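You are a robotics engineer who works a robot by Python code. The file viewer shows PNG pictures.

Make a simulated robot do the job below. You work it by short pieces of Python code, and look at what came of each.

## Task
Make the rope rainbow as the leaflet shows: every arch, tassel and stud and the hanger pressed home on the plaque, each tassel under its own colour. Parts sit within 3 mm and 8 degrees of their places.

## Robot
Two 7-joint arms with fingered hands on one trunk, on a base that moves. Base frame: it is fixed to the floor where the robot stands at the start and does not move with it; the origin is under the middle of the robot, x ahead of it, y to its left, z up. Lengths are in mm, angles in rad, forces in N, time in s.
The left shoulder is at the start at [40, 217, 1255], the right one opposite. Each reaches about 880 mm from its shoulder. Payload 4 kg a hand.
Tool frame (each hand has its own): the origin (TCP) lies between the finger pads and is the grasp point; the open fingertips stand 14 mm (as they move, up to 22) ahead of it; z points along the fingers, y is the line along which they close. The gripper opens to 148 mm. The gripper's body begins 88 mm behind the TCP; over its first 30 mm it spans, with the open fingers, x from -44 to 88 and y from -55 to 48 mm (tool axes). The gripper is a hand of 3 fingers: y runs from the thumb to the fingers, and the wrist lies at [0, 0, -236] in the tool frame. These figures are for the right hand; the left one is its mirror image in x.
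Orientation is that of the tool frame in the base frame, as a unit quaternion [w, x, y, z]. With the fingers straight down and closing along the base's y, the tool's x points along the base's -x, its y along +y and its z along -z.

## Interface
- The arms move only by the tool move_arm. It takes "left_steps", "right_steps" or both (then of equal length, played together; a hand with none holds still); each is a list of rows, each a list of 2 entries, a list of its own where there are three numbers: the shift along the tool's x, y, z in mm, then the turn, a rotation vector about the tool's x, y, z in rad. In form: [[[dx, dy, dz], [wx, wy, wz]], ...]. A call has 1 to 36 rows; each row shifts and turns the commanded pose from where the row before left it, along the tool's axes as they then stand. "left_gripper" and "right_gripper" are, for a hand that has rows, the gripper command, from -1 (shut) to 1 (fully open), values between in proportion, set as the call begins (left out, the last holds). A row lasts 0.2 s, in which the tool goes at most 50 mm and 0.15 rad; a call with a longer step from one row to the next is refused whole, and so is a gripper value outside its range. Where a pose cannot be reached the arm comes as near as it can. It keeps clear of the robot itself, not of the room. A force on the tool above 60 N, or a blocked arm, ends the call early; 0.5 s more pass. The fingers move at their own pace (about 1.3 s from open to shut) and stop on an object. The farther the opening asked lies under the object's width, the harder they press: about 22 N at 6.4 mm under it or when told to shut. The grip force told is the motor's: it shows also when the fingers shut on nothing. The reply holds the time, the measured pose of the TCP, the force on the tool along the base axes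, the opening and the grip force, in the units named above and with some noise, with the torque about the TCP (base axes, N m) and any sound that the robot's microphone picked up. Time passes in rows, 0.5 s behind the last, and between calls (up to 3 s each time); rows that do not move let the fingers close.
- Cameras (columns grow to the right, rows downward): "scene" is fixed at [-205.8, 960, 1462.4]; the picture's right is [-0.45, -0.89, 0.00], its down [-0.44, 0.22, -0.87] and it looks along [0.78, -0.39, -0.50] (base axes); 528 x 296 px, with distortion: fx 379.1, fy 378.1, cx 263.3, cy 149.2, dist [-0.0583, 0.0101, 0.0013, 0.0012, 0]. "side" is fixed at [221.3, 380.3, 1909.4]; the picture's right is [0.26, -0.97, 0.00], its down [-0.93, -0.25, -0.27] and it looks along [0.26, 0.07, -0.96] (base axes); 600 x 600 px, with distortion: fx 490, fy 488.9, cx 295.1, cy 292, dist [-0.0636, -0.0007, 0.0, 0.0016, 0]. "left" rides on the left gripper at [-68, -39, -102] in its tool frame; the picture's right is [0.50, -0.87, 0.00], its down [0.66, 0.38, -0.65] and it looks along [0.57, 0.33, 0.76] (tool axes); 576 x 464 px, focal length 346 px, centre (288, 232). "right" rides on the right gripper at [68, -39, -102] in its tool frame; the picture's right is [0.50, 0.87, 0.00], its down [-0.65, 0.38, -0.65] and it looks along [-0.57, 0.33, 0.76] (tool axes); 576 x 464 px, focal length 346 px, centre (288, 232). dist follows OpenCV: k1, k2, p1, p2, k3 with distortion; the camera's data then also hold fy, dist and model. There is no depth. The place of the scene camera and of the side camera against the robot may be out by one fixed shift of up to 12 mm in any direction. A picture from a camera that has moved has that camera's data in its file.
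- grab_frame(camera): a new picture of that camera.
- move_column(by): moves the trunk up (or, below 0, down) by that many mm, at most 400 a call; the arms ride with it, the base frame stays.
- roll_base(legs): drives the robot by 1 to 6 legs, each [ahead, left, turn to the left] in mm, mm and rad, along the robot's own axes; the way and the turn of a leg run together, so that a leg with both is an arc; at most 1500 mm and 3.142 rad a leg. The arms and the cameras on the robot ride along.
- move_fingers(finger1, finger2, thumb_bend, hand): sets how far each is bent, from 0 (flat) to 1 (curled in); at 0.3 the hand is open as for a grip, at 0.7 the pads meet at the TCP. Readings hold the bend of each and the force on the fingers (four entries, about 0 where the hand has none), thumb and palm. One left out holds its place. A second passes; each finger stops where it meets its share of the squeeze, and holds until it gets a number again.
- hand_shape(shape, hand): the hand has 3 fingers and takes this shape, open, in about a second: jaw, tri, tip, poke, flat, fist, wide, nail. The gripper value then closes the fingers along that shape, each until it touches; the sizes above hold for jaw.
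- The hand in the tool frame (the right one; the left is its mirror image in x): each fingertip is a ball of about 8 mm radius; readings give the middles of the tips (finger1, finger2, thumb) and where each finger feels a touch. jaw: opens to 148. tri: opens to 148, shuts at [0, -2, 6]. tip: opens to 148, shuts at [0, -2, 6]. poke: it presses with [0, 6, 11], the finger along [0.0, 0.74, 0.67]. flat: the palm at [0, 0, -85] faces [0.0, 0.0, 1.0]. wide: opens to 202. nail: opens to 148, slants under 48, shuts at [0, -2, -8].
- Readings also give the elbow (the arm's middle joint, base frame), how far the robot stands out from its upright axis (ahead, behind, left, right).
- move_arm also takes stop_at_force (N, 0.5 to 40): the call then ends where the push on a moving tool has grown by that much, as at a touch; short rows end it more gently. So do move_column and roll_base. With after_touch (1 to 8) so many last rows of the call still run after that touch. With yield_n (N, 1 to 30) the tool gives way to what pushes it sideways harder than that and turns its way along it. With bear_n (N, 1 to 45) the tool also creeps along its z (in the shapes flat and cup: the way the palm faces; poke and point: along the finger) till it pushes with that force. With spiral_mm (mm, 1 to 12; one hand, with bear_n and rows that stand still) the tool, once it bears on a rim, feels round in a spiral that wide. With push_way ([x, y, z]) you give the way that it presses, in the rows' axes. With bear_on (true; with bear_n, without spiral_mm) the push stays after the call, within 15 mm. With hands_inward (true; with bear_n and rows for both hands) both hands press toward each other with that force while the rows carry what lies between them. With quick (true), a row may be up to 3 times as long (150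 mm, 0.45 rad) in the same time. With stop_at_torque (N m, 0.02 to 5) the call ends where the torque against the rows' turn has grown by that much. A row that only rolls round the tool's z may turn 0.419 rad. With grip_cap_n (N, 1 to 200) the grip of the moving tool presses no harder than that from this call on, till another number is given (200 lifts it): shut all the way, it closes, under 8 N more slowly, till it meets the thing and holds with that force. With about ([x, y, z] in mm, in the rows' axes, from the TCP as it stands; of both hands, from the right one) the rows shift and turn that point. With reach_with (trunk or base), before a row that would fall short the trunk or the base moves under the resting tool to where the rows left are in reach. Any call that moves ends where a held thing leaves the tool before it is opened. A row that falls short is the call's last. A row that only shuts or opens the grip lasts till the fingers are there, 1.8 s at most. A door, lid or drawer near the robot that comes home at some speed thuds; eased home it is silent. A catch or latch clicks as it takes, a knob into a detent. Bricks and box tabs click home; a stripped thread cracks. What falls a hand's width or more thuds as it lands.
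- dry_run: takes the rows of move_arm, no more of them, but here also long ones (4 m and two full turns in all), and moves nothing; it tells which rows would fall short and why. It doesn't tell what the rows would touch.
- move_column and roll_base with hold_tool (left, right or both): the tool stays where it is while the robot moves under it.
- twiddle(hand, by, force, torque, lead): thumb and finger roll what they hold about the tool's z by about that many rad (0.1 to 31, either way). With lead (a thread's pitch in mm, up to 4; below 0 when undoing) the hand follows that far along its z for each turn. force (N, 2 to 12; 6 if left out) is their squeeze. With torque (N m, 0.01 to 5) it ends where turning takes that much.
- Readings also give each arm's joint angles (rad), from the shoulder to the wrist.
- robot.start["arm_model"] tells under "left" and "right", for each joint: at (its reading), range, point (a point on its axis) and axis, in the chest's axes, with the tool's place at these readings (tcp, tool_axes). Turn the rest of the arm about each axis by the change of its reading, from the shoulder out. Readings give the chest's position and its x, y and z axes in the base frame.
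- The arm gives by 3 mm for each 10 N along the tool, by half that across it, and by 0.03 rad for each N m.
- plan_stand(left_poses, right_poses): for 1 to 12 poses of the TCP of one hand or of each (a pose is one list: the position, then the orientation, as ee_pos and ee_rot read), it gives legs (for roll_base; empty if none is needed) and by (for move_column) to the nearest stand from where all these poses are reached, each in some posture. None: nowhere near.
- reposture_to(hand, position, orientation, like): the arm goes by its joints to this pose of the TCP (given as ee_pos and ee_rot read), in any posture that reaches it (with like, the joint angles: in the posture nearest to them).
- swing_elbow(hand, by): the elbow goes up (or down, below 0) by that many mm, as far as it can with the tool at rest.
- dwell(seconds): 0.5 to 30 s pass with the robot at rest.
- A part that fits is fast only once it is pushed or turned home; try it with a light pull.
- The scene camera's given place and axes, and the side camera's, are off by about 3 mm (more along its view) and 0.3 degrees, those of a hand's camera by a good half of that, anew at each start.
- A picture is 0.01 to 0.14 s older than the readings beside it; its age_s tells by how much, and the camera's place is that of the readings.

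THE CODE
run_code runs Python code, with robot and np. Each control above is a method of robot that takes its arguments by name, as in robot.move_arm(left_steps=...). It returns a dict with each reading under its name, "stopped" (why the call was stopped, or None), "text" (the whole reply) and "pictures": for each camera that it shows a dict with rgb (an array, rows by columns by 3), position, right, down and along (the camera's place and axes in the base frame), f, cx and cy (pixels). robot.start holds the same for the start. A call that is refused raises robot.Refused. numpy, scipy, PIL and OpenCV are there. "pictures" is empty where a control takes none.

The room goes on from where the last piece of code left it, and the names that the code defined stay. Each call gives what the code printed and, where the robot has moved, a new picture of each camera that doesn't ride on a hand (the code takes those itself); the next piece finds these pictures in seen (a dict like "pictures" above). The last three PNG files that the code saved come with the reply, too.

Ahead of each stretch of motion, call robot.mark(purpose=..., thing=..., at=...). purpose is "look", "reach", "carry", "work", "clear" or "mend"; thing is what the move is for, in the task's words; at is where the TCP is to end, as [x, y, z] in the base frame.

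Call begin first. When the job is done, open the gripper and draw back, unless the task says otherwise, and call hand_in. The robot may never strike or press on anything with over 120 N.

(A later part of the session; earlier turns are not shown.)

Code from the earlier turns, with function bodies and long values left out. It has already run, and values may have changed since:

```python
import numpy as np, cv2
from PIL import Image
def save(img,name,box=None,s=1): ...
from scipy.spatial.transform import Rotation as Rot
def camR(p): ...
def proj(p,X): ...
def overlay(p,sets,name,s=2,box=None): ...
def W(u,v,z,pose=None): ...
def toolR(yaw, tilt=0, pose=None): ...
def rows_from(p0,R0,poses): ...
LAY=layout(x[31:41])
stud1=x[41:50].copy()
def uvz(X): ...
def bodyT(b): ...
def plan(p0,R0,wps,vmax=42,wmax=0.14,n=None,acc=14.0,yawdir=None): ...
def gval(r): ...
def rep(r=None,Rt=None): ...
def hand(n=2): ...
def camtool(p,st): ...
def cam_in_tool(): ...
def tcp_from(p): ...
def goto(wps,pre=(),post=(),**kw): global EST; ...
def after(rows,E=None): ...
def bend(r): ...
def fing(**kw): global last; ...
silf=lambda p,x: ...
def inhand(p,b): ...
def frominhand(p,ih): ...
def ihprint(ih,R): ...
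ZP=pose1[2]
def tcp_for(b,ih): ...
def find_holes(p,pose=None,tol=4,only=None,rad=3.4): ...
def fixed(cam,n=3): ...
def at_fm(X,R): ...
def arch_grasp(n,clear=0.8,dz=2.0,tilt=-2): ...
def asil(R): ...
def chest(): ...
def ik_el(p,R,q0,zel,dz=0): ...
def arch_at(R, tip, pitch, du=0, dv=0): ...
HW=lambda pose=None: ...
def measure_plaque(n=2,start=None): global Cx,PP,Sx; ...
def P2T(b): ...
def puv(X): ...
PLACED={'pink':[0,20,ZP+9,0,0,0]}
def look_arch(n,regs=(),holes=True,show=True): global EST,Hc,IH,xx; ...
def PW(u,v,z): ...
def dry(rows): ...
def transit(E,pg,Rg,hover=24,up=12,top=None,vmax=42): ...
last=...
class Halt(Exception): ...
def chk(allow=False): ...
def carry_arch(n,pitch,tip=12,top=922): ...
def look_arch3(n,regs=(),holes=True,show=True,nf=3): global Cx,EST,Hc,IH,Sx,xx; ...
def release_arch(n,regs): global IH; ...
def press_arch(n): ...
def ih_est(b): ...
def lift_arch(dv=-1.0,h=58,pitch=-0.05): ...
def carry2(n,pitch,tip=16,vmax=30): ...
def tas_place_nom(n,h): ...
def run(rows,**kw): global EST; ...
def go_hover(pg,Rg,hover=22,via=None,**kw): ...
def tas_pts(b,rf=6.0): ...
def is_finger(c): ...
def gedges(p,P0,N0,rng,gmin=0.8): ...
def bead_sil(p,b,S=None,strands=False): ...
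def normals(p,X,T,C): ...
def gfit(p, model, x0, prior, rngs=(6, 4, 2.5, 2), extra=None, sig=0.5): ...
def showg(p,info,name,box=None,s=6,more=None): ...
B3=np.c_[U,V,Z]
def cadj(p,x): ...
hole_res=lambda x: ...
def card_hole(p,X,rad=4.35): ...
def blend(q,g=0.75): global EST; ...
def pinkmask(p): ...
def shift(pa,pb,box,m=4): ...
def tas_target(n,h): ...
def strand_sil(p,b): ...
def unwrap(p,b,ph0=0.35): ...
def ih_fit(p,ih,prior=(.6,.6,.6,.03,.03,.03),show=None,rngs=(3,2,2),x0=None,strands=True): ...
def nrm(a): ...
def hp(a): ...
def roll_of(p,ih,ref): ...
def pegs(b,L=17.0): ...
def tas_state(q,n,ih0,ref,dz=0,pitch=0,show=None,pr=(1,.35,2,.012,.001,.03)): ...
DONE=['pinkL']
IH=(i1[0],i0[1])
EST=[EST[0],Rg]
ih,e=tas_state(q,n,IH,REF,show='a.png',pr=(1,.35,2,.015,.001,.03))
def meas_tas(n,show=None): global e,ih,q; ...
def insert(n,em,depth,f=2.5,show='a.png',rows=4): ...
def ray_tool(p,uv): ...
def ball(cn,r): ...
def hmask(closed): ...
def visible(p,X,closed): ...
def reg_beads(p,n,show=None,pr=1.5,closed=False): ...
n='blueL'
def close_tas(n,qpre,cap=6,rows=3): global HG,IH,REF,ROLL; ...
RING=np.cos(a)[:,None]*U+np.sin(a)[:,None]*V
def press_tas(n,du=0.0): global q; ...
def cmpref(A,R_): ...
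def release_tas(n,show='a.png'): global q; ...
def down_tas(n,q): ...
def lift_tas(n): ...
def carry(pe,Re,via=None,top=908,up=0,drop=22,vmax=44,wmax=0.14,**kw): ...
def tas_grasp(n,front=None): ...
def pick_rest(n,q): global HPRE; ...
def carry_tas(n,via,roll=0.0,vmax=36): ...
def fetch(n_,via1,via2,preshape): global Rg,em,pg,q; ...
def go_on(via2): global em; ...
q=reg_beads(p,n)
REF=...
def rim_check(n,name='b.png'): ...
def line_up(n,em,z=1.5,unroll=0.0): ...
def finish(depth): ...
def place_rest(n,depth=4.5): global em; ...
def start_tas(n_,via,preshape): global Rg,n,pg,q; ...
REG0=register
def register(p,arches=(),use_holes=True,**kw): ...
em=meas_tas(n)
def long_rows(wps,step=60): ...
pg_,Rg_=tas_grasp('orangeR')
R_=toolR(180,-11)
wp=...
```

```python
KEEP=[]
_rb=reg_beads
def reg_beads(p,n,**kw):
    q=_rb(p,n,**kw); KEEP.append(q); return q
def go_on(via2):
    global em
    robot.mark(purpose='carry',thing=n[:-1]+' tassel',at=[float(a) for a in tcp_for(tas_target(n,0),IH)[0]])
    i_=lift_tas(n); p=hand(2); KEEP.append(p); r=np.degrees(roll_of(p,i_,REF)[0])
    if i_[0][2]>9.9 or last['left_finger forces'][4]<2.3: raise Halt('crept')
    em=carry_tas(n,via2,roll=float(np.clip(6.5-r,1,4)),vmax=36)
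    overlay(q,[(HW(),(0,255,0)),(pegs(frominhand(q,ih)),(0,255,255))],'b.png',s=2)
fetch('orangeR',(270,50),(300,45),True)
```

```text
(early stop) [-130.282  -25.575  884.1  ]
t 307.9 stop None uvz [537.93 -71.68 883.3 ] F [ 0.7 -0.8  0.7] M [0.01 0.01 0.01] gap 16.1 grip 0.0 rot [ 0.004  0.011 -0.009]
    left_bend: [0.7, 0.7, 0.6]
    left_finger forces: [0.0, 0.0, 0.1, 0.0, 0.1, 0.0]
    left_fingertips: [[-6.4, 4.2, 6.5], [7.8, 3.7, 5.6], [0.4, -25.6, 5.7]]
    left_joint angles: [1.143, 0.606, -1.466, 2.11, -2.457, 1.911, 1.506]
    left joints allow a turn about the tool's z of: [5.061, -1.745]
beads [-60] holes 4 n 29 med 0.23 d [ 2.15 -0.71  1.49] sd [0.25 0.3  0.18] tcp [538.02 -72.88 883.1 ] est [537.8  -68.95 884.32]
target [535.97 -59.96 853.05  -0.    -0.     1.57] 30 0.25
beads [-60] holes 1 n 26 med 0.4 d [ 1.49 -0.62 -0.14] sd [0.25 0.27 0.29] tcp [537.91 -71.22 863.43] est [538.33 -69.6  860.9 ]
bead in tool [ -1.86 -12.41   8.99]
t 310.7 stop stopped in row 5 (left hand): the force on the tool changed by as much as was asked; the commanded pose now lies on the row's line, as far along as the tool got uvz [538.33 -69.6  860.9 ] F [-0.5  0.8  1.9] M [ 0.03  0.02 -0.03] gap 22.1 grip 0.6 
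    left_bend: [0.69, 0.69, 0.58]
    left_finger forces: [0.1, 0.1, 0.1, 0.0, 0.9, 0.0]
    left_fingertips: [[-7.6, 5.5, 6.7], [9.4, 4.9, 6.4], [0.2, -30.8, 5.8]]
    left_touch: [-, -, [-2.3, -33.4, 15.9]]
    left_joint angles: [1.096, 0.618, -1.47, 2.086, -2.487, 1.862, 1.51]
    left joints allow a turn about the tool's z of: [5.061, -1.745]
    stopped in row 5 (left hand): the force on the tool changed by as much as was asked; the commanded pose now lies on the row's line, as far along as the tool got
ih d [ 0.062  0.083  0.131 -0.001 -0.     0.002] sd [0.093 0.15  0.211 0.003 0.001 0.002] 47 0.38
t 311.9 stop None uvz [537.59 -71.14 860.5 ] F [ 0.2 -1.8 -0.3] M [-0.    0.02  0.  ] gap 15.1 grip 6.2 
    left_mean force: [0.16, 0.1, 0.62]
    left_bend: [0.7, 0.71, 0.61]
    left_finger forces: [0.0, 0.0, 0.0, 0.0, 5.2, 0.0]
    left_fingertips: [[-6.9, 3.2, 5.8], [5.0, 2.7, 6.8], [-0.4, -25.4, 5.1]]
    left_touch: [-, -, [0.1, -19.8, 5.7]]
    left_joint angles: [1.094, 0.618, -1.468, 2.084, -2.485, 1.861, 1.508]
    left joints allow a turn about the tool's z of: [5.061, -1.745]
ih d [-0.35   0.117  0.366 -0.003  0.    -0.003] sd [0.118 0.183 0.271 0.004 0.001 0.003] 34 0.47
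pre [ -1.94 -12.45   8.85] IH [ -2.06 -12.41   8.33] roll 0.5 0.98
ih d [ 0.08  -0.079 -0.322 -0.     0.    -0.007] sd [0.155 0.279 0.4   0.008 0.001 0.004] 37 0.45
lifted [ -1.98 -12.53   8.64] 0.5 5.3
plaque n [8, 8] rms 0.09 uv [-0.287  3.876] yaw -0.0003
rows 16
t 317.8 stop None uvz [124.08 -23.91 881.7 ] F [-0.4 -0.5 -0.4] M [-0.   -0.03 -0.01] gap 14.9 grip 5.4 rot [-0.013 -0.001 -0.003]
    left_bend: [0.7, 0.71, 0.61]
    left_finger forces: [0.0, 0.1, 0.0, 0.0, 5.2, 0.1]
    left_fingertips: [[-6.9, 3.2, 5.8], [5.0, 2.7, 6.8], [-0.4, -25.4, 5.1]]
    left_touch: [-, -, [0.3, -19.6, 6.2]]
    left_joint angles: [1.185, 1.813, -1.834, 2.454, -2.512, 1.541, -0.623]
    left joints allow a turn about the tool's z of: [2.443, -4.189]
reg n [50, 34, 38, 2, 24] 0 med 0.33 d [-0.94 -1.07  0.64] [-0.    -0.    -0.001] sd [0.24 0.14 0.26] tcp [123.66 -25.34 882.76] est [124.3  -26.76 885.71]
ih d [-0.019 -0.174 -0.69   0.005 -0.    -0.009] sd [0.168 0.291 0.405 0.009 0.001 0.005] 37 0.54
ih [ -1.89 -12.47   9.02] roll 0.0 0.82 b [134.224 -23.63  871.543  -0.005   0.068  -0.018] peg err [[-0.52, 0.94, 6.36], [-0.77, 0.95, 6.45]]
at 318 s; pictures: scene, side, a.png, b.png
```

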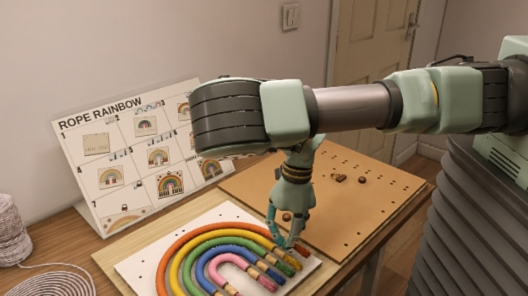

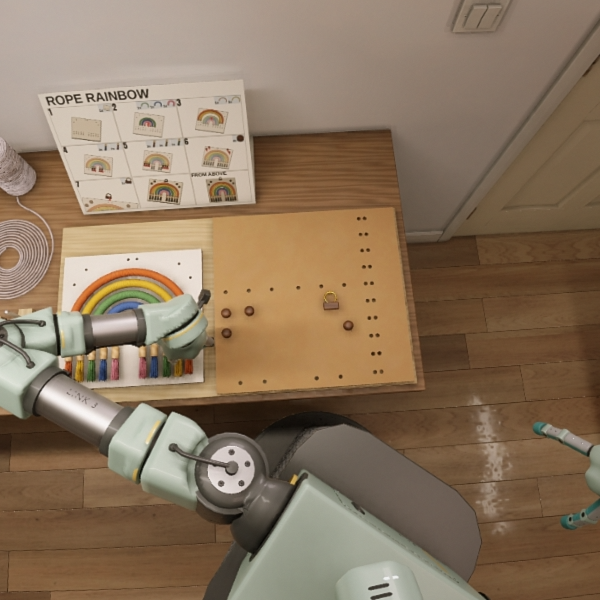

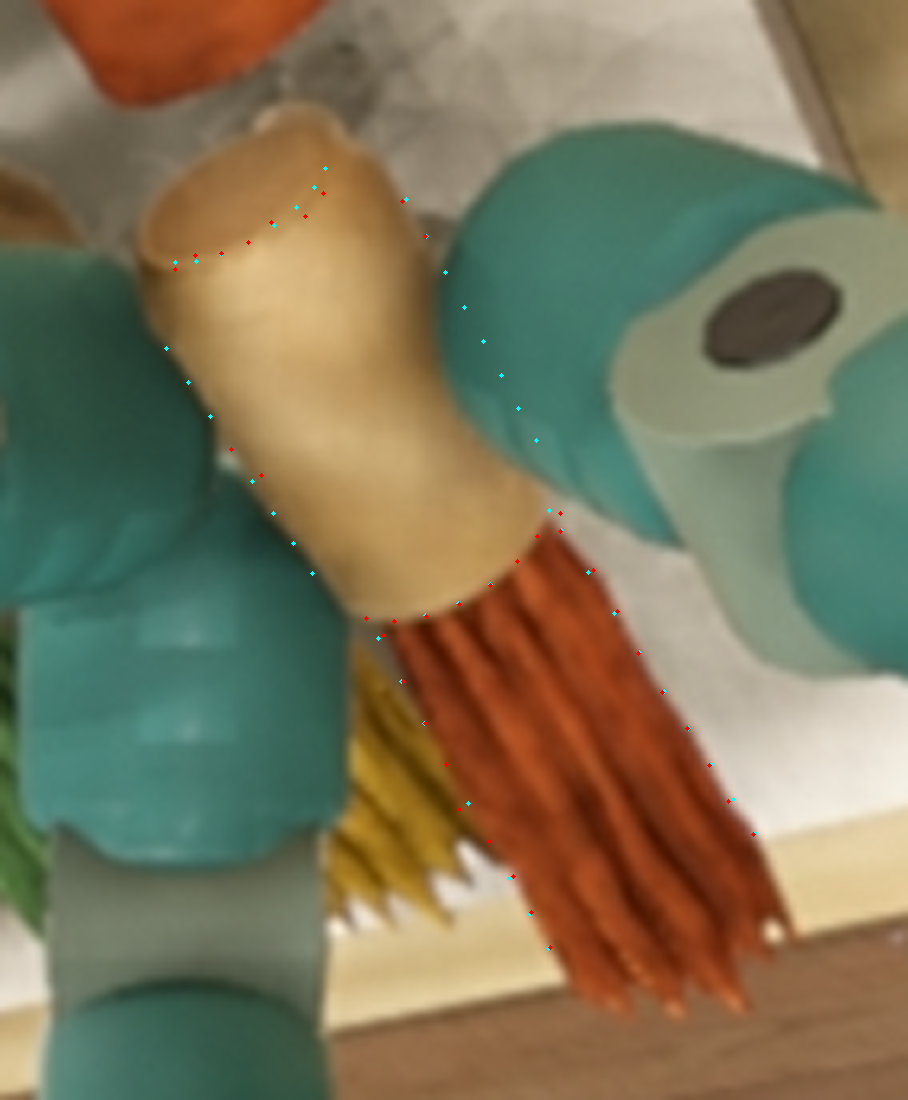

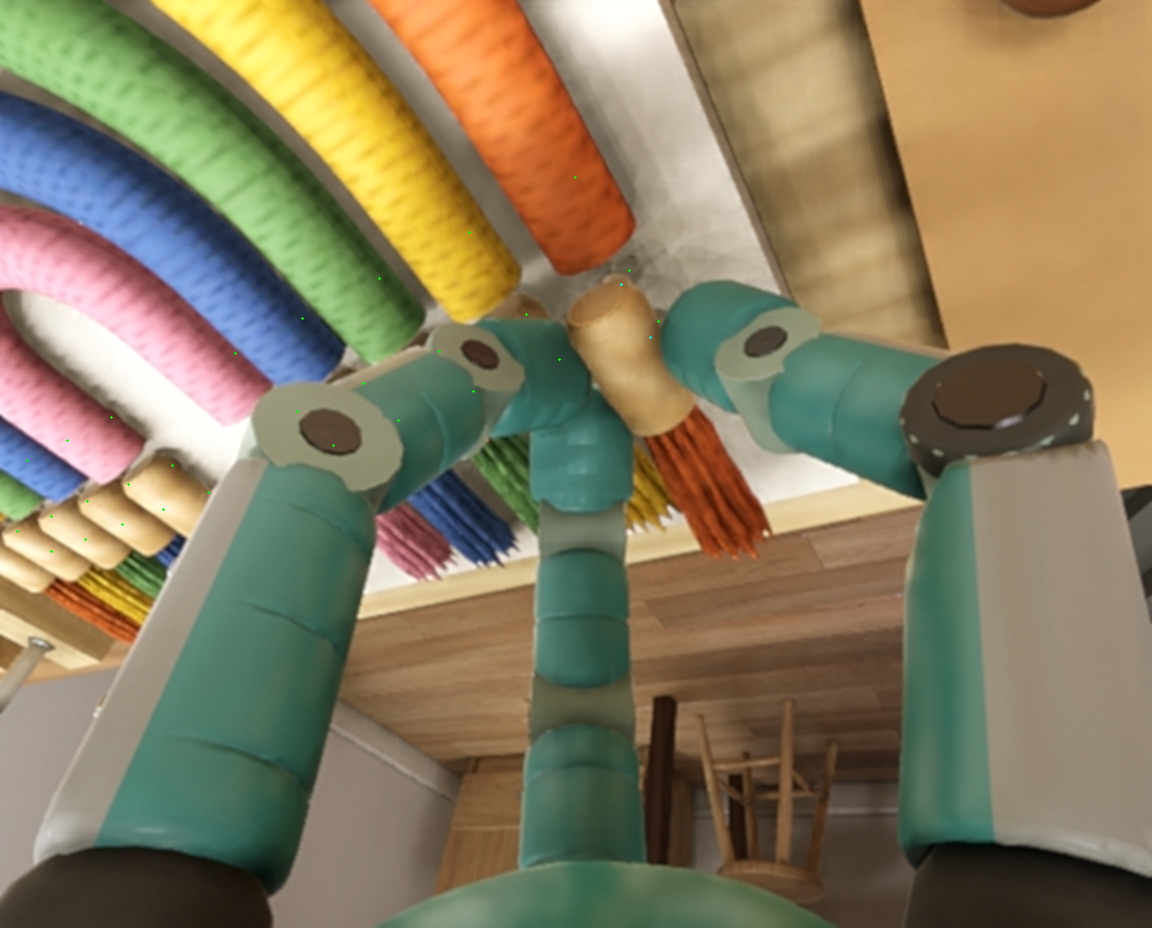

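```python
finish(3.7)
```

```text
reg n [43, 35, 30, 1, 23] 0 med 0.34 d [0.31 0.23 0.68] [-0.001 -0.    -0.003] sd [0.24 0.14 0.28] tcp [123.66 -26.09 878.29] est [124.15 -26.46 877.86]
ih d [ 0.039 -0.196 -0.749  0.009 -0.    -0.012] sd [0.171 0.292 0.409 0.009 0.001 0.005] 37 0.62
ih [ -1.87 -12.54   9.07] roll 0.0 0.78 b [134.278 -24.407 867.008  -0.001   0.068  -0.022] peg err [[-0.44, 0.24, 1.86], [-0.75, 0.24, 1.88]]
t 319.9 stop None uvz [124.37 -27.07 871.7 ] F [1.1 0.1 0.3] M [0.03 0.02 0.  ] gap 14.9 grip 6.0 
    left_bend: [0.7, 0.71, 0.61]
    left_finger forces: [0.0, 0.1, 0.0, 0.0, 5.2, 0.1]
    left_fingertips: [[-6.9, 3.2, 5.8], [5.0, 2.7, 6.8], [-0.4, -25.4, 5.1]]
    left_touch: [-, -, [-0.2, -19.7, 6.4]]
    left_joint angles: [1.173, 1.794, -1.868, 2.443, -2.532, 1.506, -0.585]
    left joints allow a turn about the tool's z of: [2.618, -4.189]
reg n [33, 30, 22, 1, 23] 0 med 0.39 d [-0.3  -0.34  0.25] [-0.     0.    -0.002] sd [0.25 0.15 0.28] tcp [124.   -26.9  872.78] est [123.93 -26.52 872.72]
ih d [ 0.016 -0.14  -0.555  0.009 -0.    -0.012] sd [0.156 0.289 0.406 0.009 0.001 0.004] 37 0.41
ih [ -1.92 -12.49   8.88] roll 0.0 0.81 b [134.617 -25.163 861.703  -0.003   0.067  -0.021] peg err [[-0.09, -0.55, -3.46], [-0.37, -0.55, -3.41]]
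inserted True
t 321.2 stop None uvz [124.75 -27.2  872.  ] F [ 0.7 -0.4  0.8] M [-0.01 -0.03  0.03] gap 20.3 grip 0.9 
    left_mean force: [0.23, -0.46, 0.39]
    left_bend: [0.7, 0.69, 0.58]
    left_finger forces: [0.0, 1.7, 0.0, 0.1, 0.0, 0.1]
    left_fingertips: [[-7.6, 3.3, 5.7], [6.6, 4.6, 5.3], [-0.9, -30.9, 6.3]]
    left_touch: [-, [2.8, 6.3, 13.5], -]
    left_joint angles: [1.173, 1.794, -1.866, 2.443, -2.532, 1.506, -0.586]
reg n [33, 30, 21, 1, 18] 0 med 0.35 d [-0.29 -0.31  0.28] [-0.     0.    -0.003] sd [0.28 0.16 0.29] tcp [124.47 -27.02 873.11] est [124.   -26.9  872.78]
ih d [-0.059 -0.71  -1.21   0.007  0.    -0.001] sd [0.235 0.368 0.508 0.012 0.001 0.006] 49 0.77
  from [133.7 -24.7 856.2] -> [-0.06 -0.71 -1.21  0.01 -0.   -0.  ] -1.0 0.75
reg n [35, 32, 26, 3, 23] 0 med 0.39 d [ 0.17 -0.81  0.01] [-0.    -0.    -0.003] sd [0.27 0.15 0.33] tcp [139.94 -25.61 883.51] est [139.5  -26.11 883.3 ]
fm [134.096 -25.709 878.689]
t 324.0 stop stopped in row 5 (left hand): the force on the tool changed by as much as was asked; the commanded pose now lies on the row's line, as far along as the tool got uvz [141.37 -25.28 876.6 ] F [ 0.3 -0.4  1.8] M [-0.01  0.    0.01] gap 19.8 grip 1.6 
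    left_bend: [0.7, 0.7, 0.58]
    left_finger forces: [1.9, 1.6, 0.1, 0.0, 0.1, 0.0]
    left_fingertips: [[-7.2, 3.1, 6.4], [8.6, 3.3, 5.8], [-0.9, -30.9, 6.3]]
    left_touch: [[-4.3, 2.2, 11.6], [5.2, 2.3, 11.1], -]
    left_joint angles: [1.086, 1.749, -1.765, 2.459, -2.529, 1.529, -0.538]
    left joints allow a turn about the tool's z of: [2.618, -3.665]
    heard: snap
    stopped in row 5 (left hand): the force on the tool changed by as much as was asked; the commanded pose now lies on the row's line, as far along as the tool got
reg n [31, 27, 17, 3, 21] 0 med 0.43 d [-1.28 -0.92  0.09] [-0.001  0.001 -0.002] sd [0.29 0.16 0.33] tcp [139.28 -25.32 877.52] est [141.37 -25.28 876.6 ]
fm [133.486 -25.369 872.716]
pressed True
at 324 s; pictures: scene, side, a.png, b.png
```

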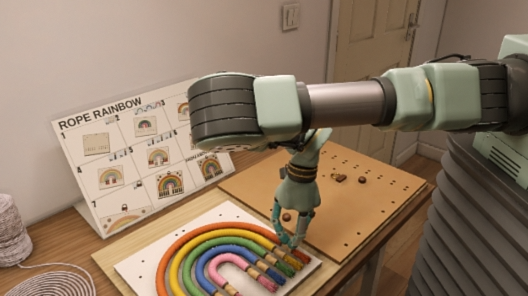

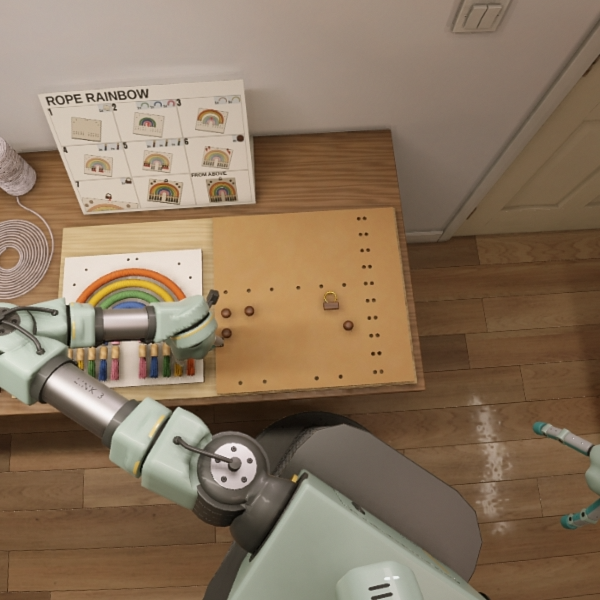

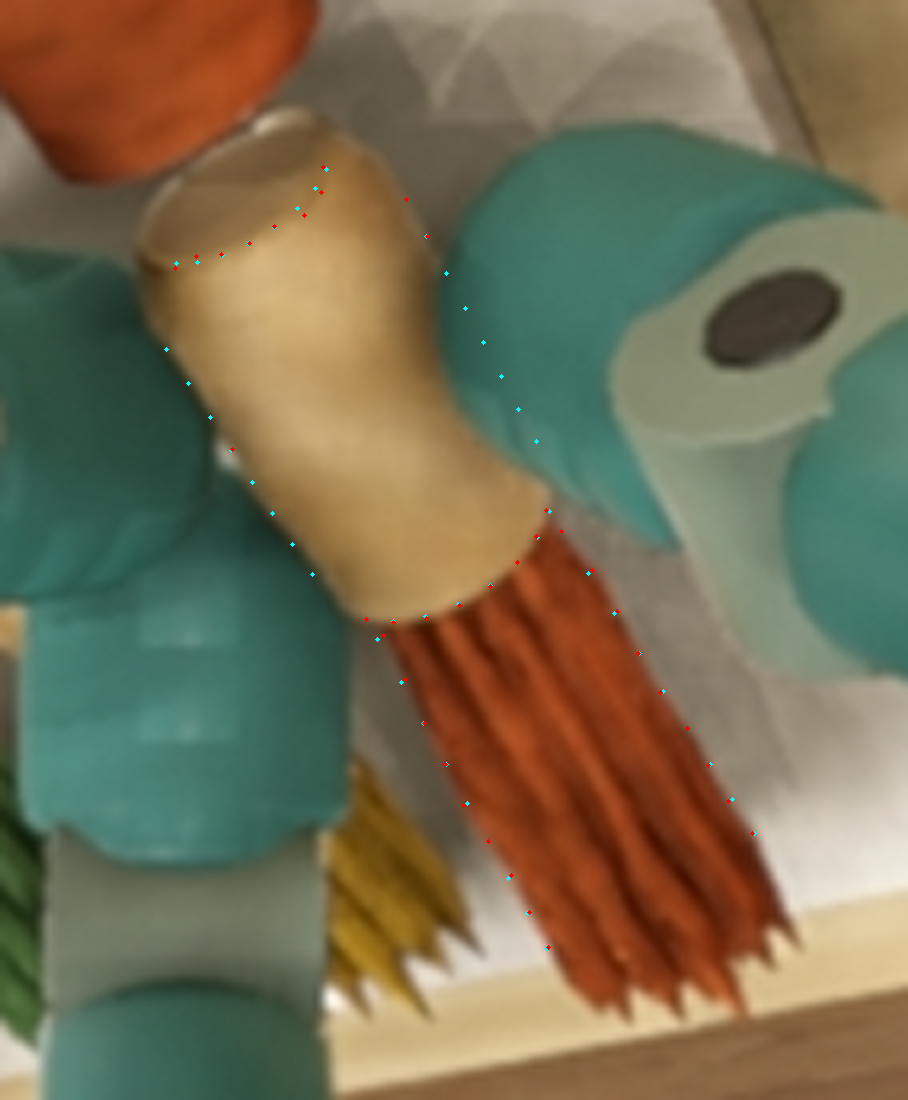

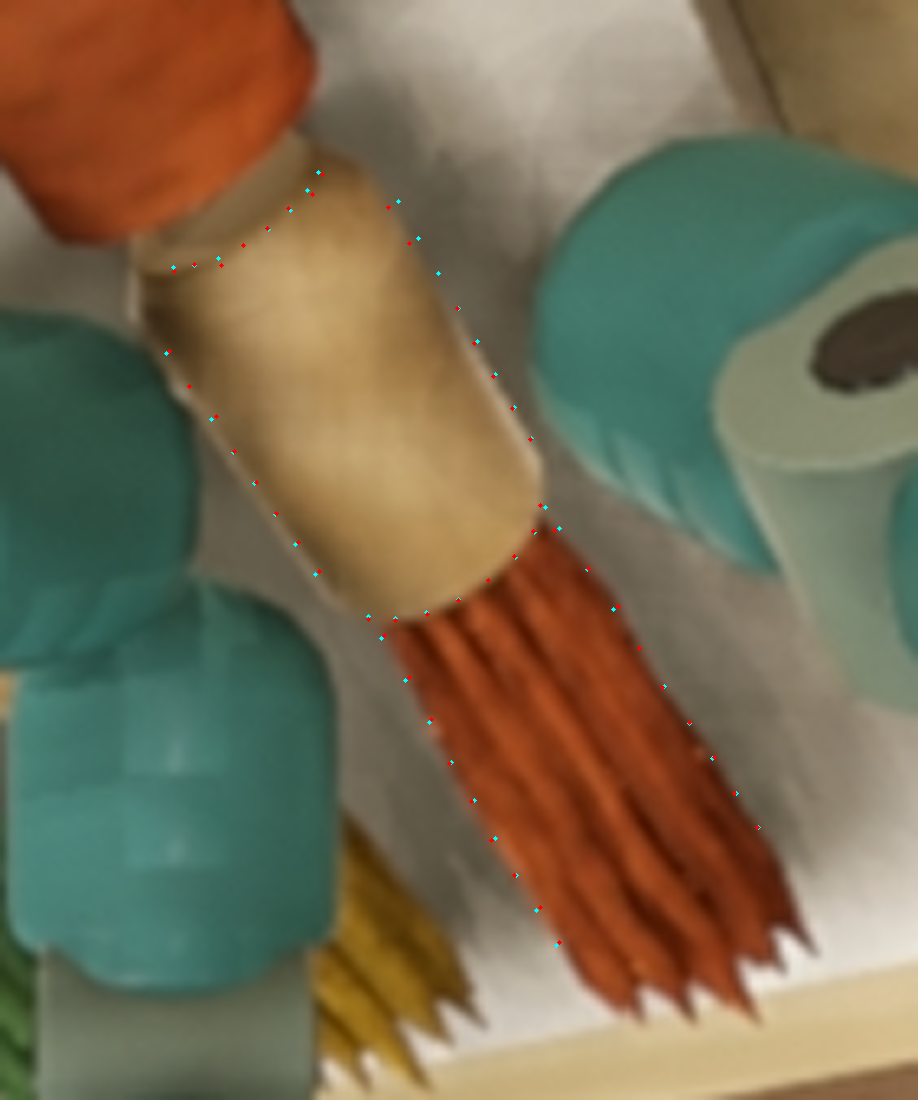

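```python
print(DONE, stud1)
p=hand(3); qn=register(p,arches=tuple(PLACED)); KEEP.append(qn)
STUD={'A':(213,50),'B':(213,5),'C':(265,52),'D':(480,5)}
pics=[(k,v) for k,v in globals().items() if isinstance(v,dict) and 'rgb' in v and v['rgb'].shape[:2]==(464,576)]+[('KEEP%d'%i,v) for i,v in enumerate(KEEP)]
views=[]
for k,v in pics:
    for s,uv in STUD.items():
        X=W(*uv,851); c=(X-v['position'])@camR(v).T
        if c[2]<30: continue
        m=proj(v,X)[0]; r=12*346/c[2]
        if r<m[0]<576-r and r<m[1]<464-r and np.linalg.norm(c)<330 and visible(v,X+12*RING,True).mean()>0.7:
            d=(v['position']-X)@B3; views.append((k,s,v,m,r)); print(k,s,m.round(0),'dist',np.linalg.norm(c).round(0),'elev',np.degrees(np.arctan2(d[2],np.hypot(*d[:2]))).round(0),'az',np.degrees(np.arctan2(d[1],d[0])).round(0))
```

```text
['pinkL', 'pinkR', 'blueL', 'blueR', 'greenL', 'greenR', 'yellowL', 'yellowR', 'orangeL', 'orangeR'] [849.887 415.551 583.453 434.236 535.284 373.046 569.451 458.983 315.93 ]
reg n [31, 27, 17, 3, 21] 0 med 0.44 d [-1.27 -0.97  0.13] [-0.001  0.    -0.002] sd [0.28 0.16 0.33] tcp [139.29 -25.36 877.56] est [139.91 -25.31 877.24]
H5 C [ 86. 158.] dist 184.0 elev 49.0 az 93.0
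H5r C [ 85. 158.] dist 183.0 elev 49.0 az 93.0
H6 C [ 61. 187.] dist 166.0 elev 44.0 az 93.0
H6r C [ 62. 186.] dist 167.0 elev 44.0 az 93.0
H7 C [ 61. 186.] dist 168.0 elev 44.0 az 93.0
H7r C [ 61. 185.] dist 167.0 elev 44.0 az 93.0
H8 C [ 62. 186.] dist 167.0 elev 44.0 az 93.0
H8r C [ 62. 185.] dist 167.0 elev 44.0 az 93.0
H9 C [ 94. 157.] dist 188.0 elev 50.0 az 94.0
H9r C [ 95. 155.] dist 188.0 elev 50.0 az 94.0
H10 C [ 92. 155.] dist 187.0 elev 50.0 az 93.0
H10r C [ 94. 155.] dist 188.0 elev 50.0 az 94.0
H11 B [385. 385.] dist 316.0 elev 26.0 az 168.0
H11r A [437. 362.] dist 312.0 elev 26.0 az 177.0
H11r B [384. 384.] dist 317.0 elev 26.0 az 168.0
H12 B [392. 405.] dist 314.0 elev 24.0 az 166.0
H12r B [394. 402.] dist 313.0 elev 24.0 az 166.0
H13 B [394. 410.] dist 311.0 elev 24.0 az 166.0
H13r B [395. 407.] dist 311.0 elev 24.0 az 166.0
at 324 s; pictures: none, as the robot has not moved
```

```python
ims=[]
for k,s,v,m,r in views:
    if k in('H6r','H10r','H13r'):
        c=m.astype(int); R_=36; a=v['rgb'][max(0,c[1]-R_):c[1]+R_,max(0,c[0]-R_):c[0]+R_].astype(float); ims.append(cv2.resize(np.clip(255*(a/255)**0.6,0,255).astype(np.uint8),(500,500),interpolation=cv2.INTER_CUBIC))
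Image.fromarray(np.hstack(ims)).save('a.png')
save(qn['rgb'],'b.png',s=2)
C_=fixed('scene',6); S_=fixed('side',6)
ims=[]
for P_ in (C_,S_):
    c=proj(P_,W(480,5,851))[0].astype(int); ims.append(cv2.resize(P_['rgb'][c[1]-10:c[1]+11,c[0]-10:c[0]+11],(500,500),interpolation=cv2.INTER_CUBIC))
    c=proj(P_,W(446,60,851))[0].astype(int); ims.append(cv2.resize(P_['rgb'][c[1]-16:c[1]+17,c[0]-16:c[0]+17],(500,500),interpolation=cv2.INTER_CUBIC))
Image.fromarray(np.vstack([np.hstack(ims[:2]),np.hstack(ims[2:])])).save('c.png')
```

```text
at 324 s; pictures: a.png, b.png, c.png
```

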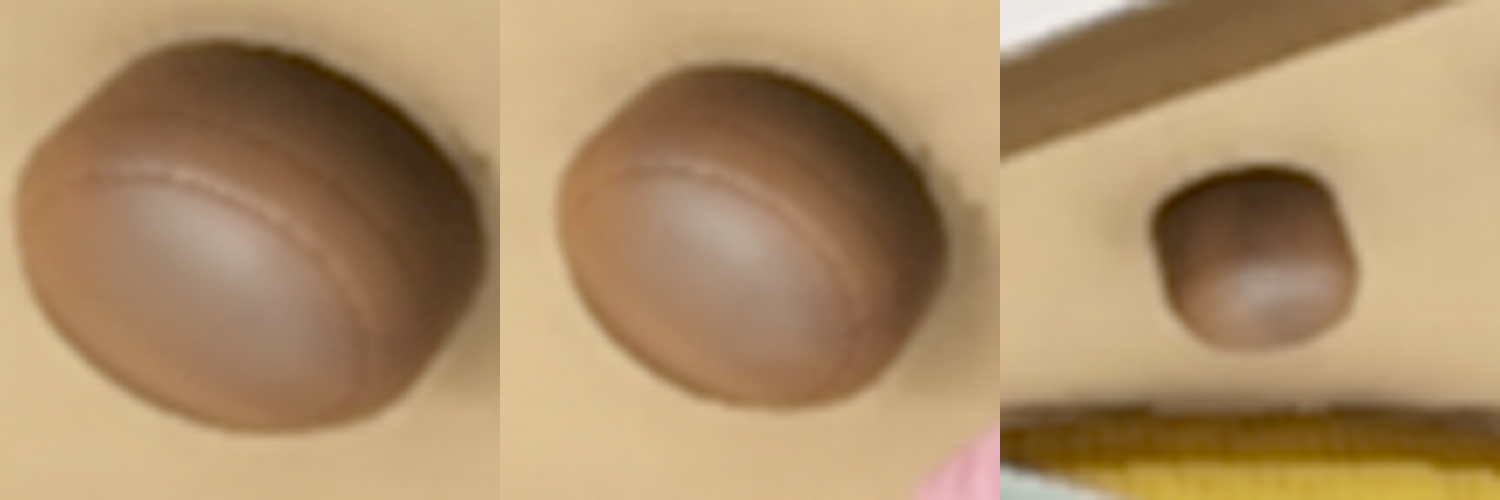

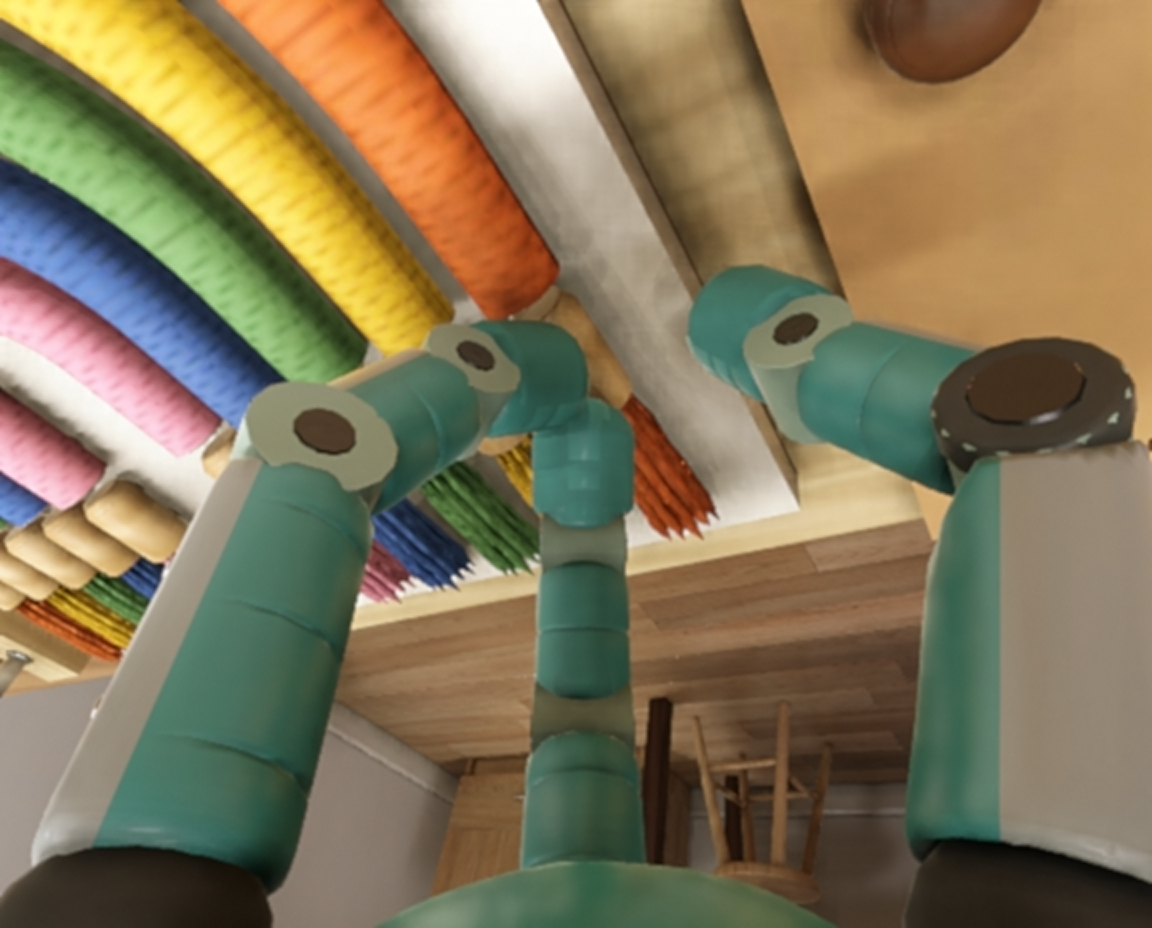

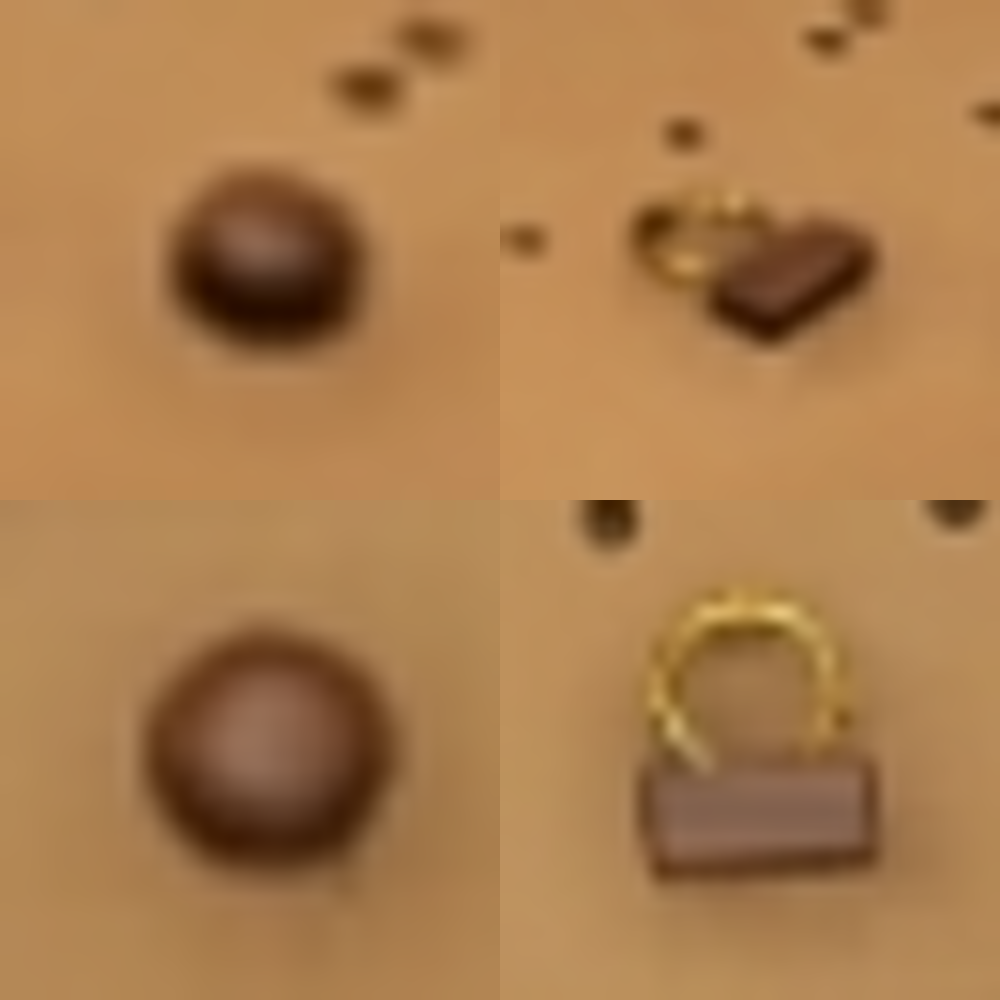

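```python
from scipy.spatial import ConvexHull
SS=dict(R=11.0,h1=8.0,r2=8.5,h2=11.0)
AA=np.linspace(0,2*np.pi,48,endpoint=False); CC=np.c_[np.cos(AA),np.sin(AA),0*AA]; TT=np.c_[-np.sin(AA),np.cos(AA),0*AA]
def stud_all(b,S=None):
    S=S or SS; t,Rm=bodyT(b)
    X=np.r_[CC*S['R'],CC*S['R']+[0,0,S['h1']],CC*S['r2']+[0,0,S['h2']]]@Rm.T+t; T=np.tile(TT,(3,1))@Rm.T
    return X,T,np.tile(t+Rm[:,2]*5,(len(X),1))
def stud_idx(p,b,S=None,top=True):
    X,T,C=stud_all(b,S); idx=list(ConvexHull(proj(p,X)).vertices)
    if top:
        t,Rm=bodyT(b); d=Rm.T@(p['position']-t); idx+=[96+i for i in range(48) if CC[i]@d/np.hypot(*d[:2])>0.5]
    return np.array(sorted(set(idx)))
res=[]
for k,s,v,m,r in views:
    if k not in('H5r','H6r','H10r','H13r','H12r'): continue
    b0=np.array([*STUD[s],845,0,0,0.]); x0=np.r_[b0[:2],11,8,8.5,11]
    for it in range(3):
        mk=lambda x:(np.r_[x[:2],b0[2:]],dict(R=x[2],h1=x[3],r2=x[4],h2=x[5]))
        idx=stud_idx(v,*mk(x0),top=it>0 and s=='C')
        x,sd,info=gfit(v,lambda x:(v,)+tuple(a[idx] for a in stud_all(*mk(x))),x0,[3,3,1,2,1.5,2],rngs=(6,3,2) if it==0 else (2,2)); x0=x
    print(k,s,x.round(2),sd.round(2),info['n'],info['med'])
    if k=='H6r': showg(v,info,'a.png')
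    if k=='H13r': showg(v,info,'b.png')
```

```text
H5r C [264.44  51.49  10.78   8.36   8.34  11.76] [0.04 0.13 0.08 0.29 0.05 0.16] 68 0.18
H6r C [264.44  51.61  10.78   8.34   8.87  11.28] [0.04 0.12 0.07 0.27 0.05 0.13] 68 0.17
H10r C [264.46  51.64  10.76   8.26   8.32  11.78] [0.04 0.13 0.08 0.32 0.05 0.17] 68 0.16
H12r B [214.51   4.69  10.37   9.17   8.92  11.35] [0.3  0.12 0.16 0.55 0.36 0.27] 52 0.12
H13r B [214.4    4.66  10.36   9.15   8.86  11.42] [0.29 0.12 0.16 0.53 0.36 0.26] 52 0.08
at 324 s; pictures: a.png, b.png
```

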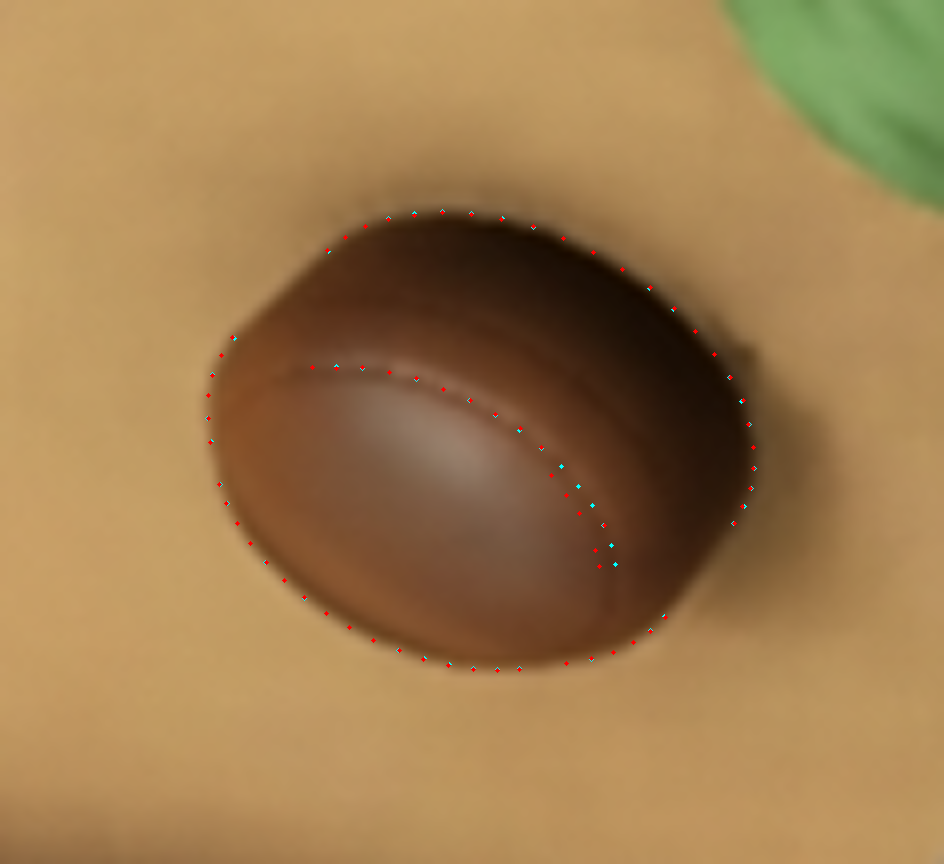

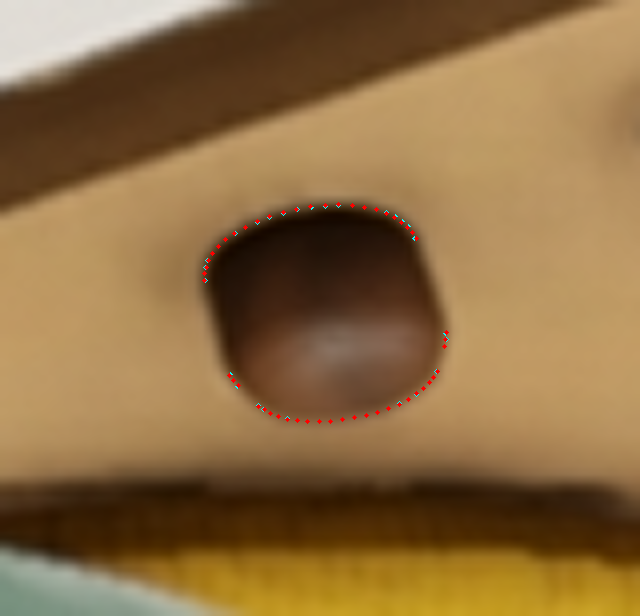

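```python
SS=dict(R=10.8,h1=8.35,r2=8.5,h2=11.65)
STUD={k:tuple(uvz([*xy,850])[:2].round(1)) for k,xy in zip('ABCD',stud1[1:].reshape(4,2))}; print(STUD)
SH={'S1L':180,'S2L':180,'S1R':240,'S2R':240}
def stud_trip(s,h,first=False):
    R=toolR(SH[h]); a=STUD[s]; b=uvz(PW(*LAY[h],ZP))[:2]
    return [(W(*a,900),R),(W(*a,859),R),(W(*a,900),R),(W(*b,900),R),(W(*b,861),R),(W(*b,900),R)]
wp=[(EST[0]+[0,0,20],EST[1])]+stud_trip('B','S1L')+stud_trip('A','S2L')
print(robot.dry_run(left_steps=long_rows(wp))['text'][:700])
wp=[(EST[0]+[0,0,20],EST[1]),(W(0,100,900),toolR(180))]+stud_trip('C','S1R')+stud_trip('D','S2R')
print(robot.dry_run(left_steps=long_rows(wp))['text'][:700])
print(uvz(last['left_elbow']), robot.start['arm_model']['left'].keys() if isinstance(robot.start['arm_model']['left'],dict) else None)
print([j['range'] for j in robot.start['arm_model']['left']['joints']] if 'joints' in robot.start['arm_model']['left'] else robot.start['arm_model']['left'])
```

```text
{'A': (np.float64(213.8), np.float64(49.7)), 'B': (np.float64(265.5), np.float64(51.8)), 'C': (np.float64(213.3), np.float64(5.0)), 'D': (np.float64(481.0), np.float64(4.1))}
every row is in reach
left fingertips at the last pose, as now bent (base frame): [[391.0, 947.0, 894.0], [376.0, 943.0, 894.0], [395.0, 912.0, 894.0]]
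every row is in reach
left fingertips at the last pose, as now bent (base frame): [[471.0, 696.0, 894.0], [467.0, 682.0, 894.0], [503.0, 683.0, 894.0]]
[ -55.437  -72.773 1247.2  ] dict_keys(['at', 'range', 'point', 'axis', 'slides', 'tcp', 'tool_axes'])
{'at': [0.26861, 1.83172, -0.25569, 2.27416, -1.88775, 1.71007, -1.47184], 'range': [[-1.15192, 2.96706], [-0.40143, 2.56563], [-2.56563, 2.56563], [0.03491, 2.51327], [-2.86234, 2.86234], [-2.86234, 2.86234], [-3.00197, 3.00197]], 'point': [[35.8, 143.7, 1.3], [35.8, 213.8, 1.4], [28.2, 319.6, 28.9], [40.4, 568.5, 93.7], [129.9, 540.8, 87.2], [282.0, 432.2, 60.1], [282.3, 432.3, 5.1]], 'axis': [[0.0, -1.0, -0.0022], [0.9633, -0.0006, 0.2686], [0.0693, -0.9656, -0.2506], [0.0075, 0.2517, -0.9678], [-0.8056, 0.5749, 0.1432], [0.0825, 0.8603, 0.5032], [-0.0056, -0.0029, 1.0]], 'slides': [False, False, False, False, False, False, False], 'tcp': [283.4, 432.9, -175.6], 'tool_axes': [[-1.0, -0.0003, -0.0056], [-0.0003, 1.0, 0.0029], [0.0056, 0.0029, -1.0]]}
at 324 s; pictures: scene, side
```

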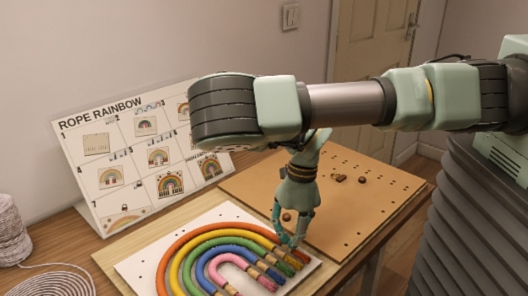

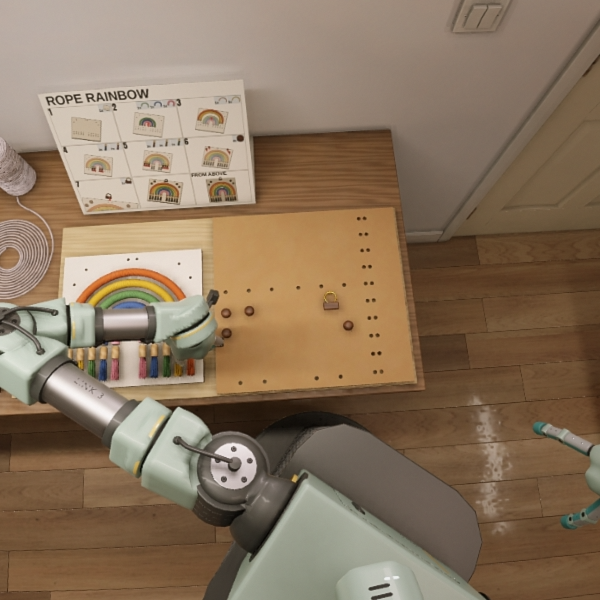

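```python
ZS=859.8
def leave(up=14):
    z0=EST[0][2]
    for k in range(2):
        goto([(np.r_[EST[0][:2],z0+up],EST[1])],n=2)
        if not(last['stopped'] and 'left the tool' in last['stopped']) or EST[0][2]>z0+up-5: break
def hover_to(pg,Rg,hover=22,via=None,**kw):
    p0,R0=EST; ph=pg-hover*Rg[:,2]; u0=uvz(p0); ug=uvz(ph); top=max(u0[2]+6,ug[2]+12,897)
    pts=[u0[:2]]+([np.array(via,float)] if via is not None else [])+[ug[:2]]
    d0=pts[1]-pts[0]; L0=np.linalg.norm(d0); d1=pts[-1]-pts[-2]; L1=np.linalg.norm(d1)
    xy=[pts[0]+d0/L0*min(30,L0/4)]+pts[1:-1]+[pts[-1]-d1/L1*min(40,L1/4)]
    s=np.cumsum([np.linalg.norm(b-a) for a,b in zip([pts[0]]+xy,xy+[pts[-1]])]); rv=Rot.from_matrix(R0.T@Rg).as_rotvec()
    wps=[(W(*a,top),R0@Rot.from_rotvec(rv*si/s[-1]).as_matrix()) for a,si in zip(xy,s)]+[(ph,Rg)]
    rows=plan(p0,R0,wps,vmax=44); E=after(rows); t=dry(rows+plan(E[0],E[1],[(pg,Rg)],vmax=10))
    if not t.startswith('every'): raise Halt(t)
    run(rows,**kw); chk(); rep(Rt=Rg)
s='C'; h='S1L'; Rg=toolR(SH[h]); pg=W(*STUD[s],ZS)
print(dry(long_rows([(EST[0]+[0,0,20],EST[1]),(pg+[0,0,30],Rg),(pg,Rg)])))
robot.mark(purpose='reach',thing='stud',at=[float(a) for a in pg])
leave(); hover_to(pg,Rg,left_gripper=gval(23),grip_cap_n=9)
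p=hand(3); save(p['rgb'],'a.png',s=2)
```

```text
every row is in reach
t 326.6 stop None uvz [214.81   7.07 880.5 ] F [-0.9  0.3  0.7] M [-0.02  0.02  0.01] gap 29.5 grip 0.0 rot [ 0.002  0.002 -0.003]
    left_bend: [0.62, 0.62, 0.62]
    left_finger forces: [0.0, 0.0, 0.0, 0.0, 0.0, 0.0]
    left_fingertips: [[-20.0, 11.0, 6.2], [19.7, 10.9, 5.2], [-0.1, -22.7, 5.7]]
    left_joint angles: [1.084, 1.651, -1.662, 2.403, -2.391, 1.379, -0.468]
    left joints allow a turn about the tool's z of: [2.443, -3.491]
at 327 s; pictures: scene, side, a.png
```

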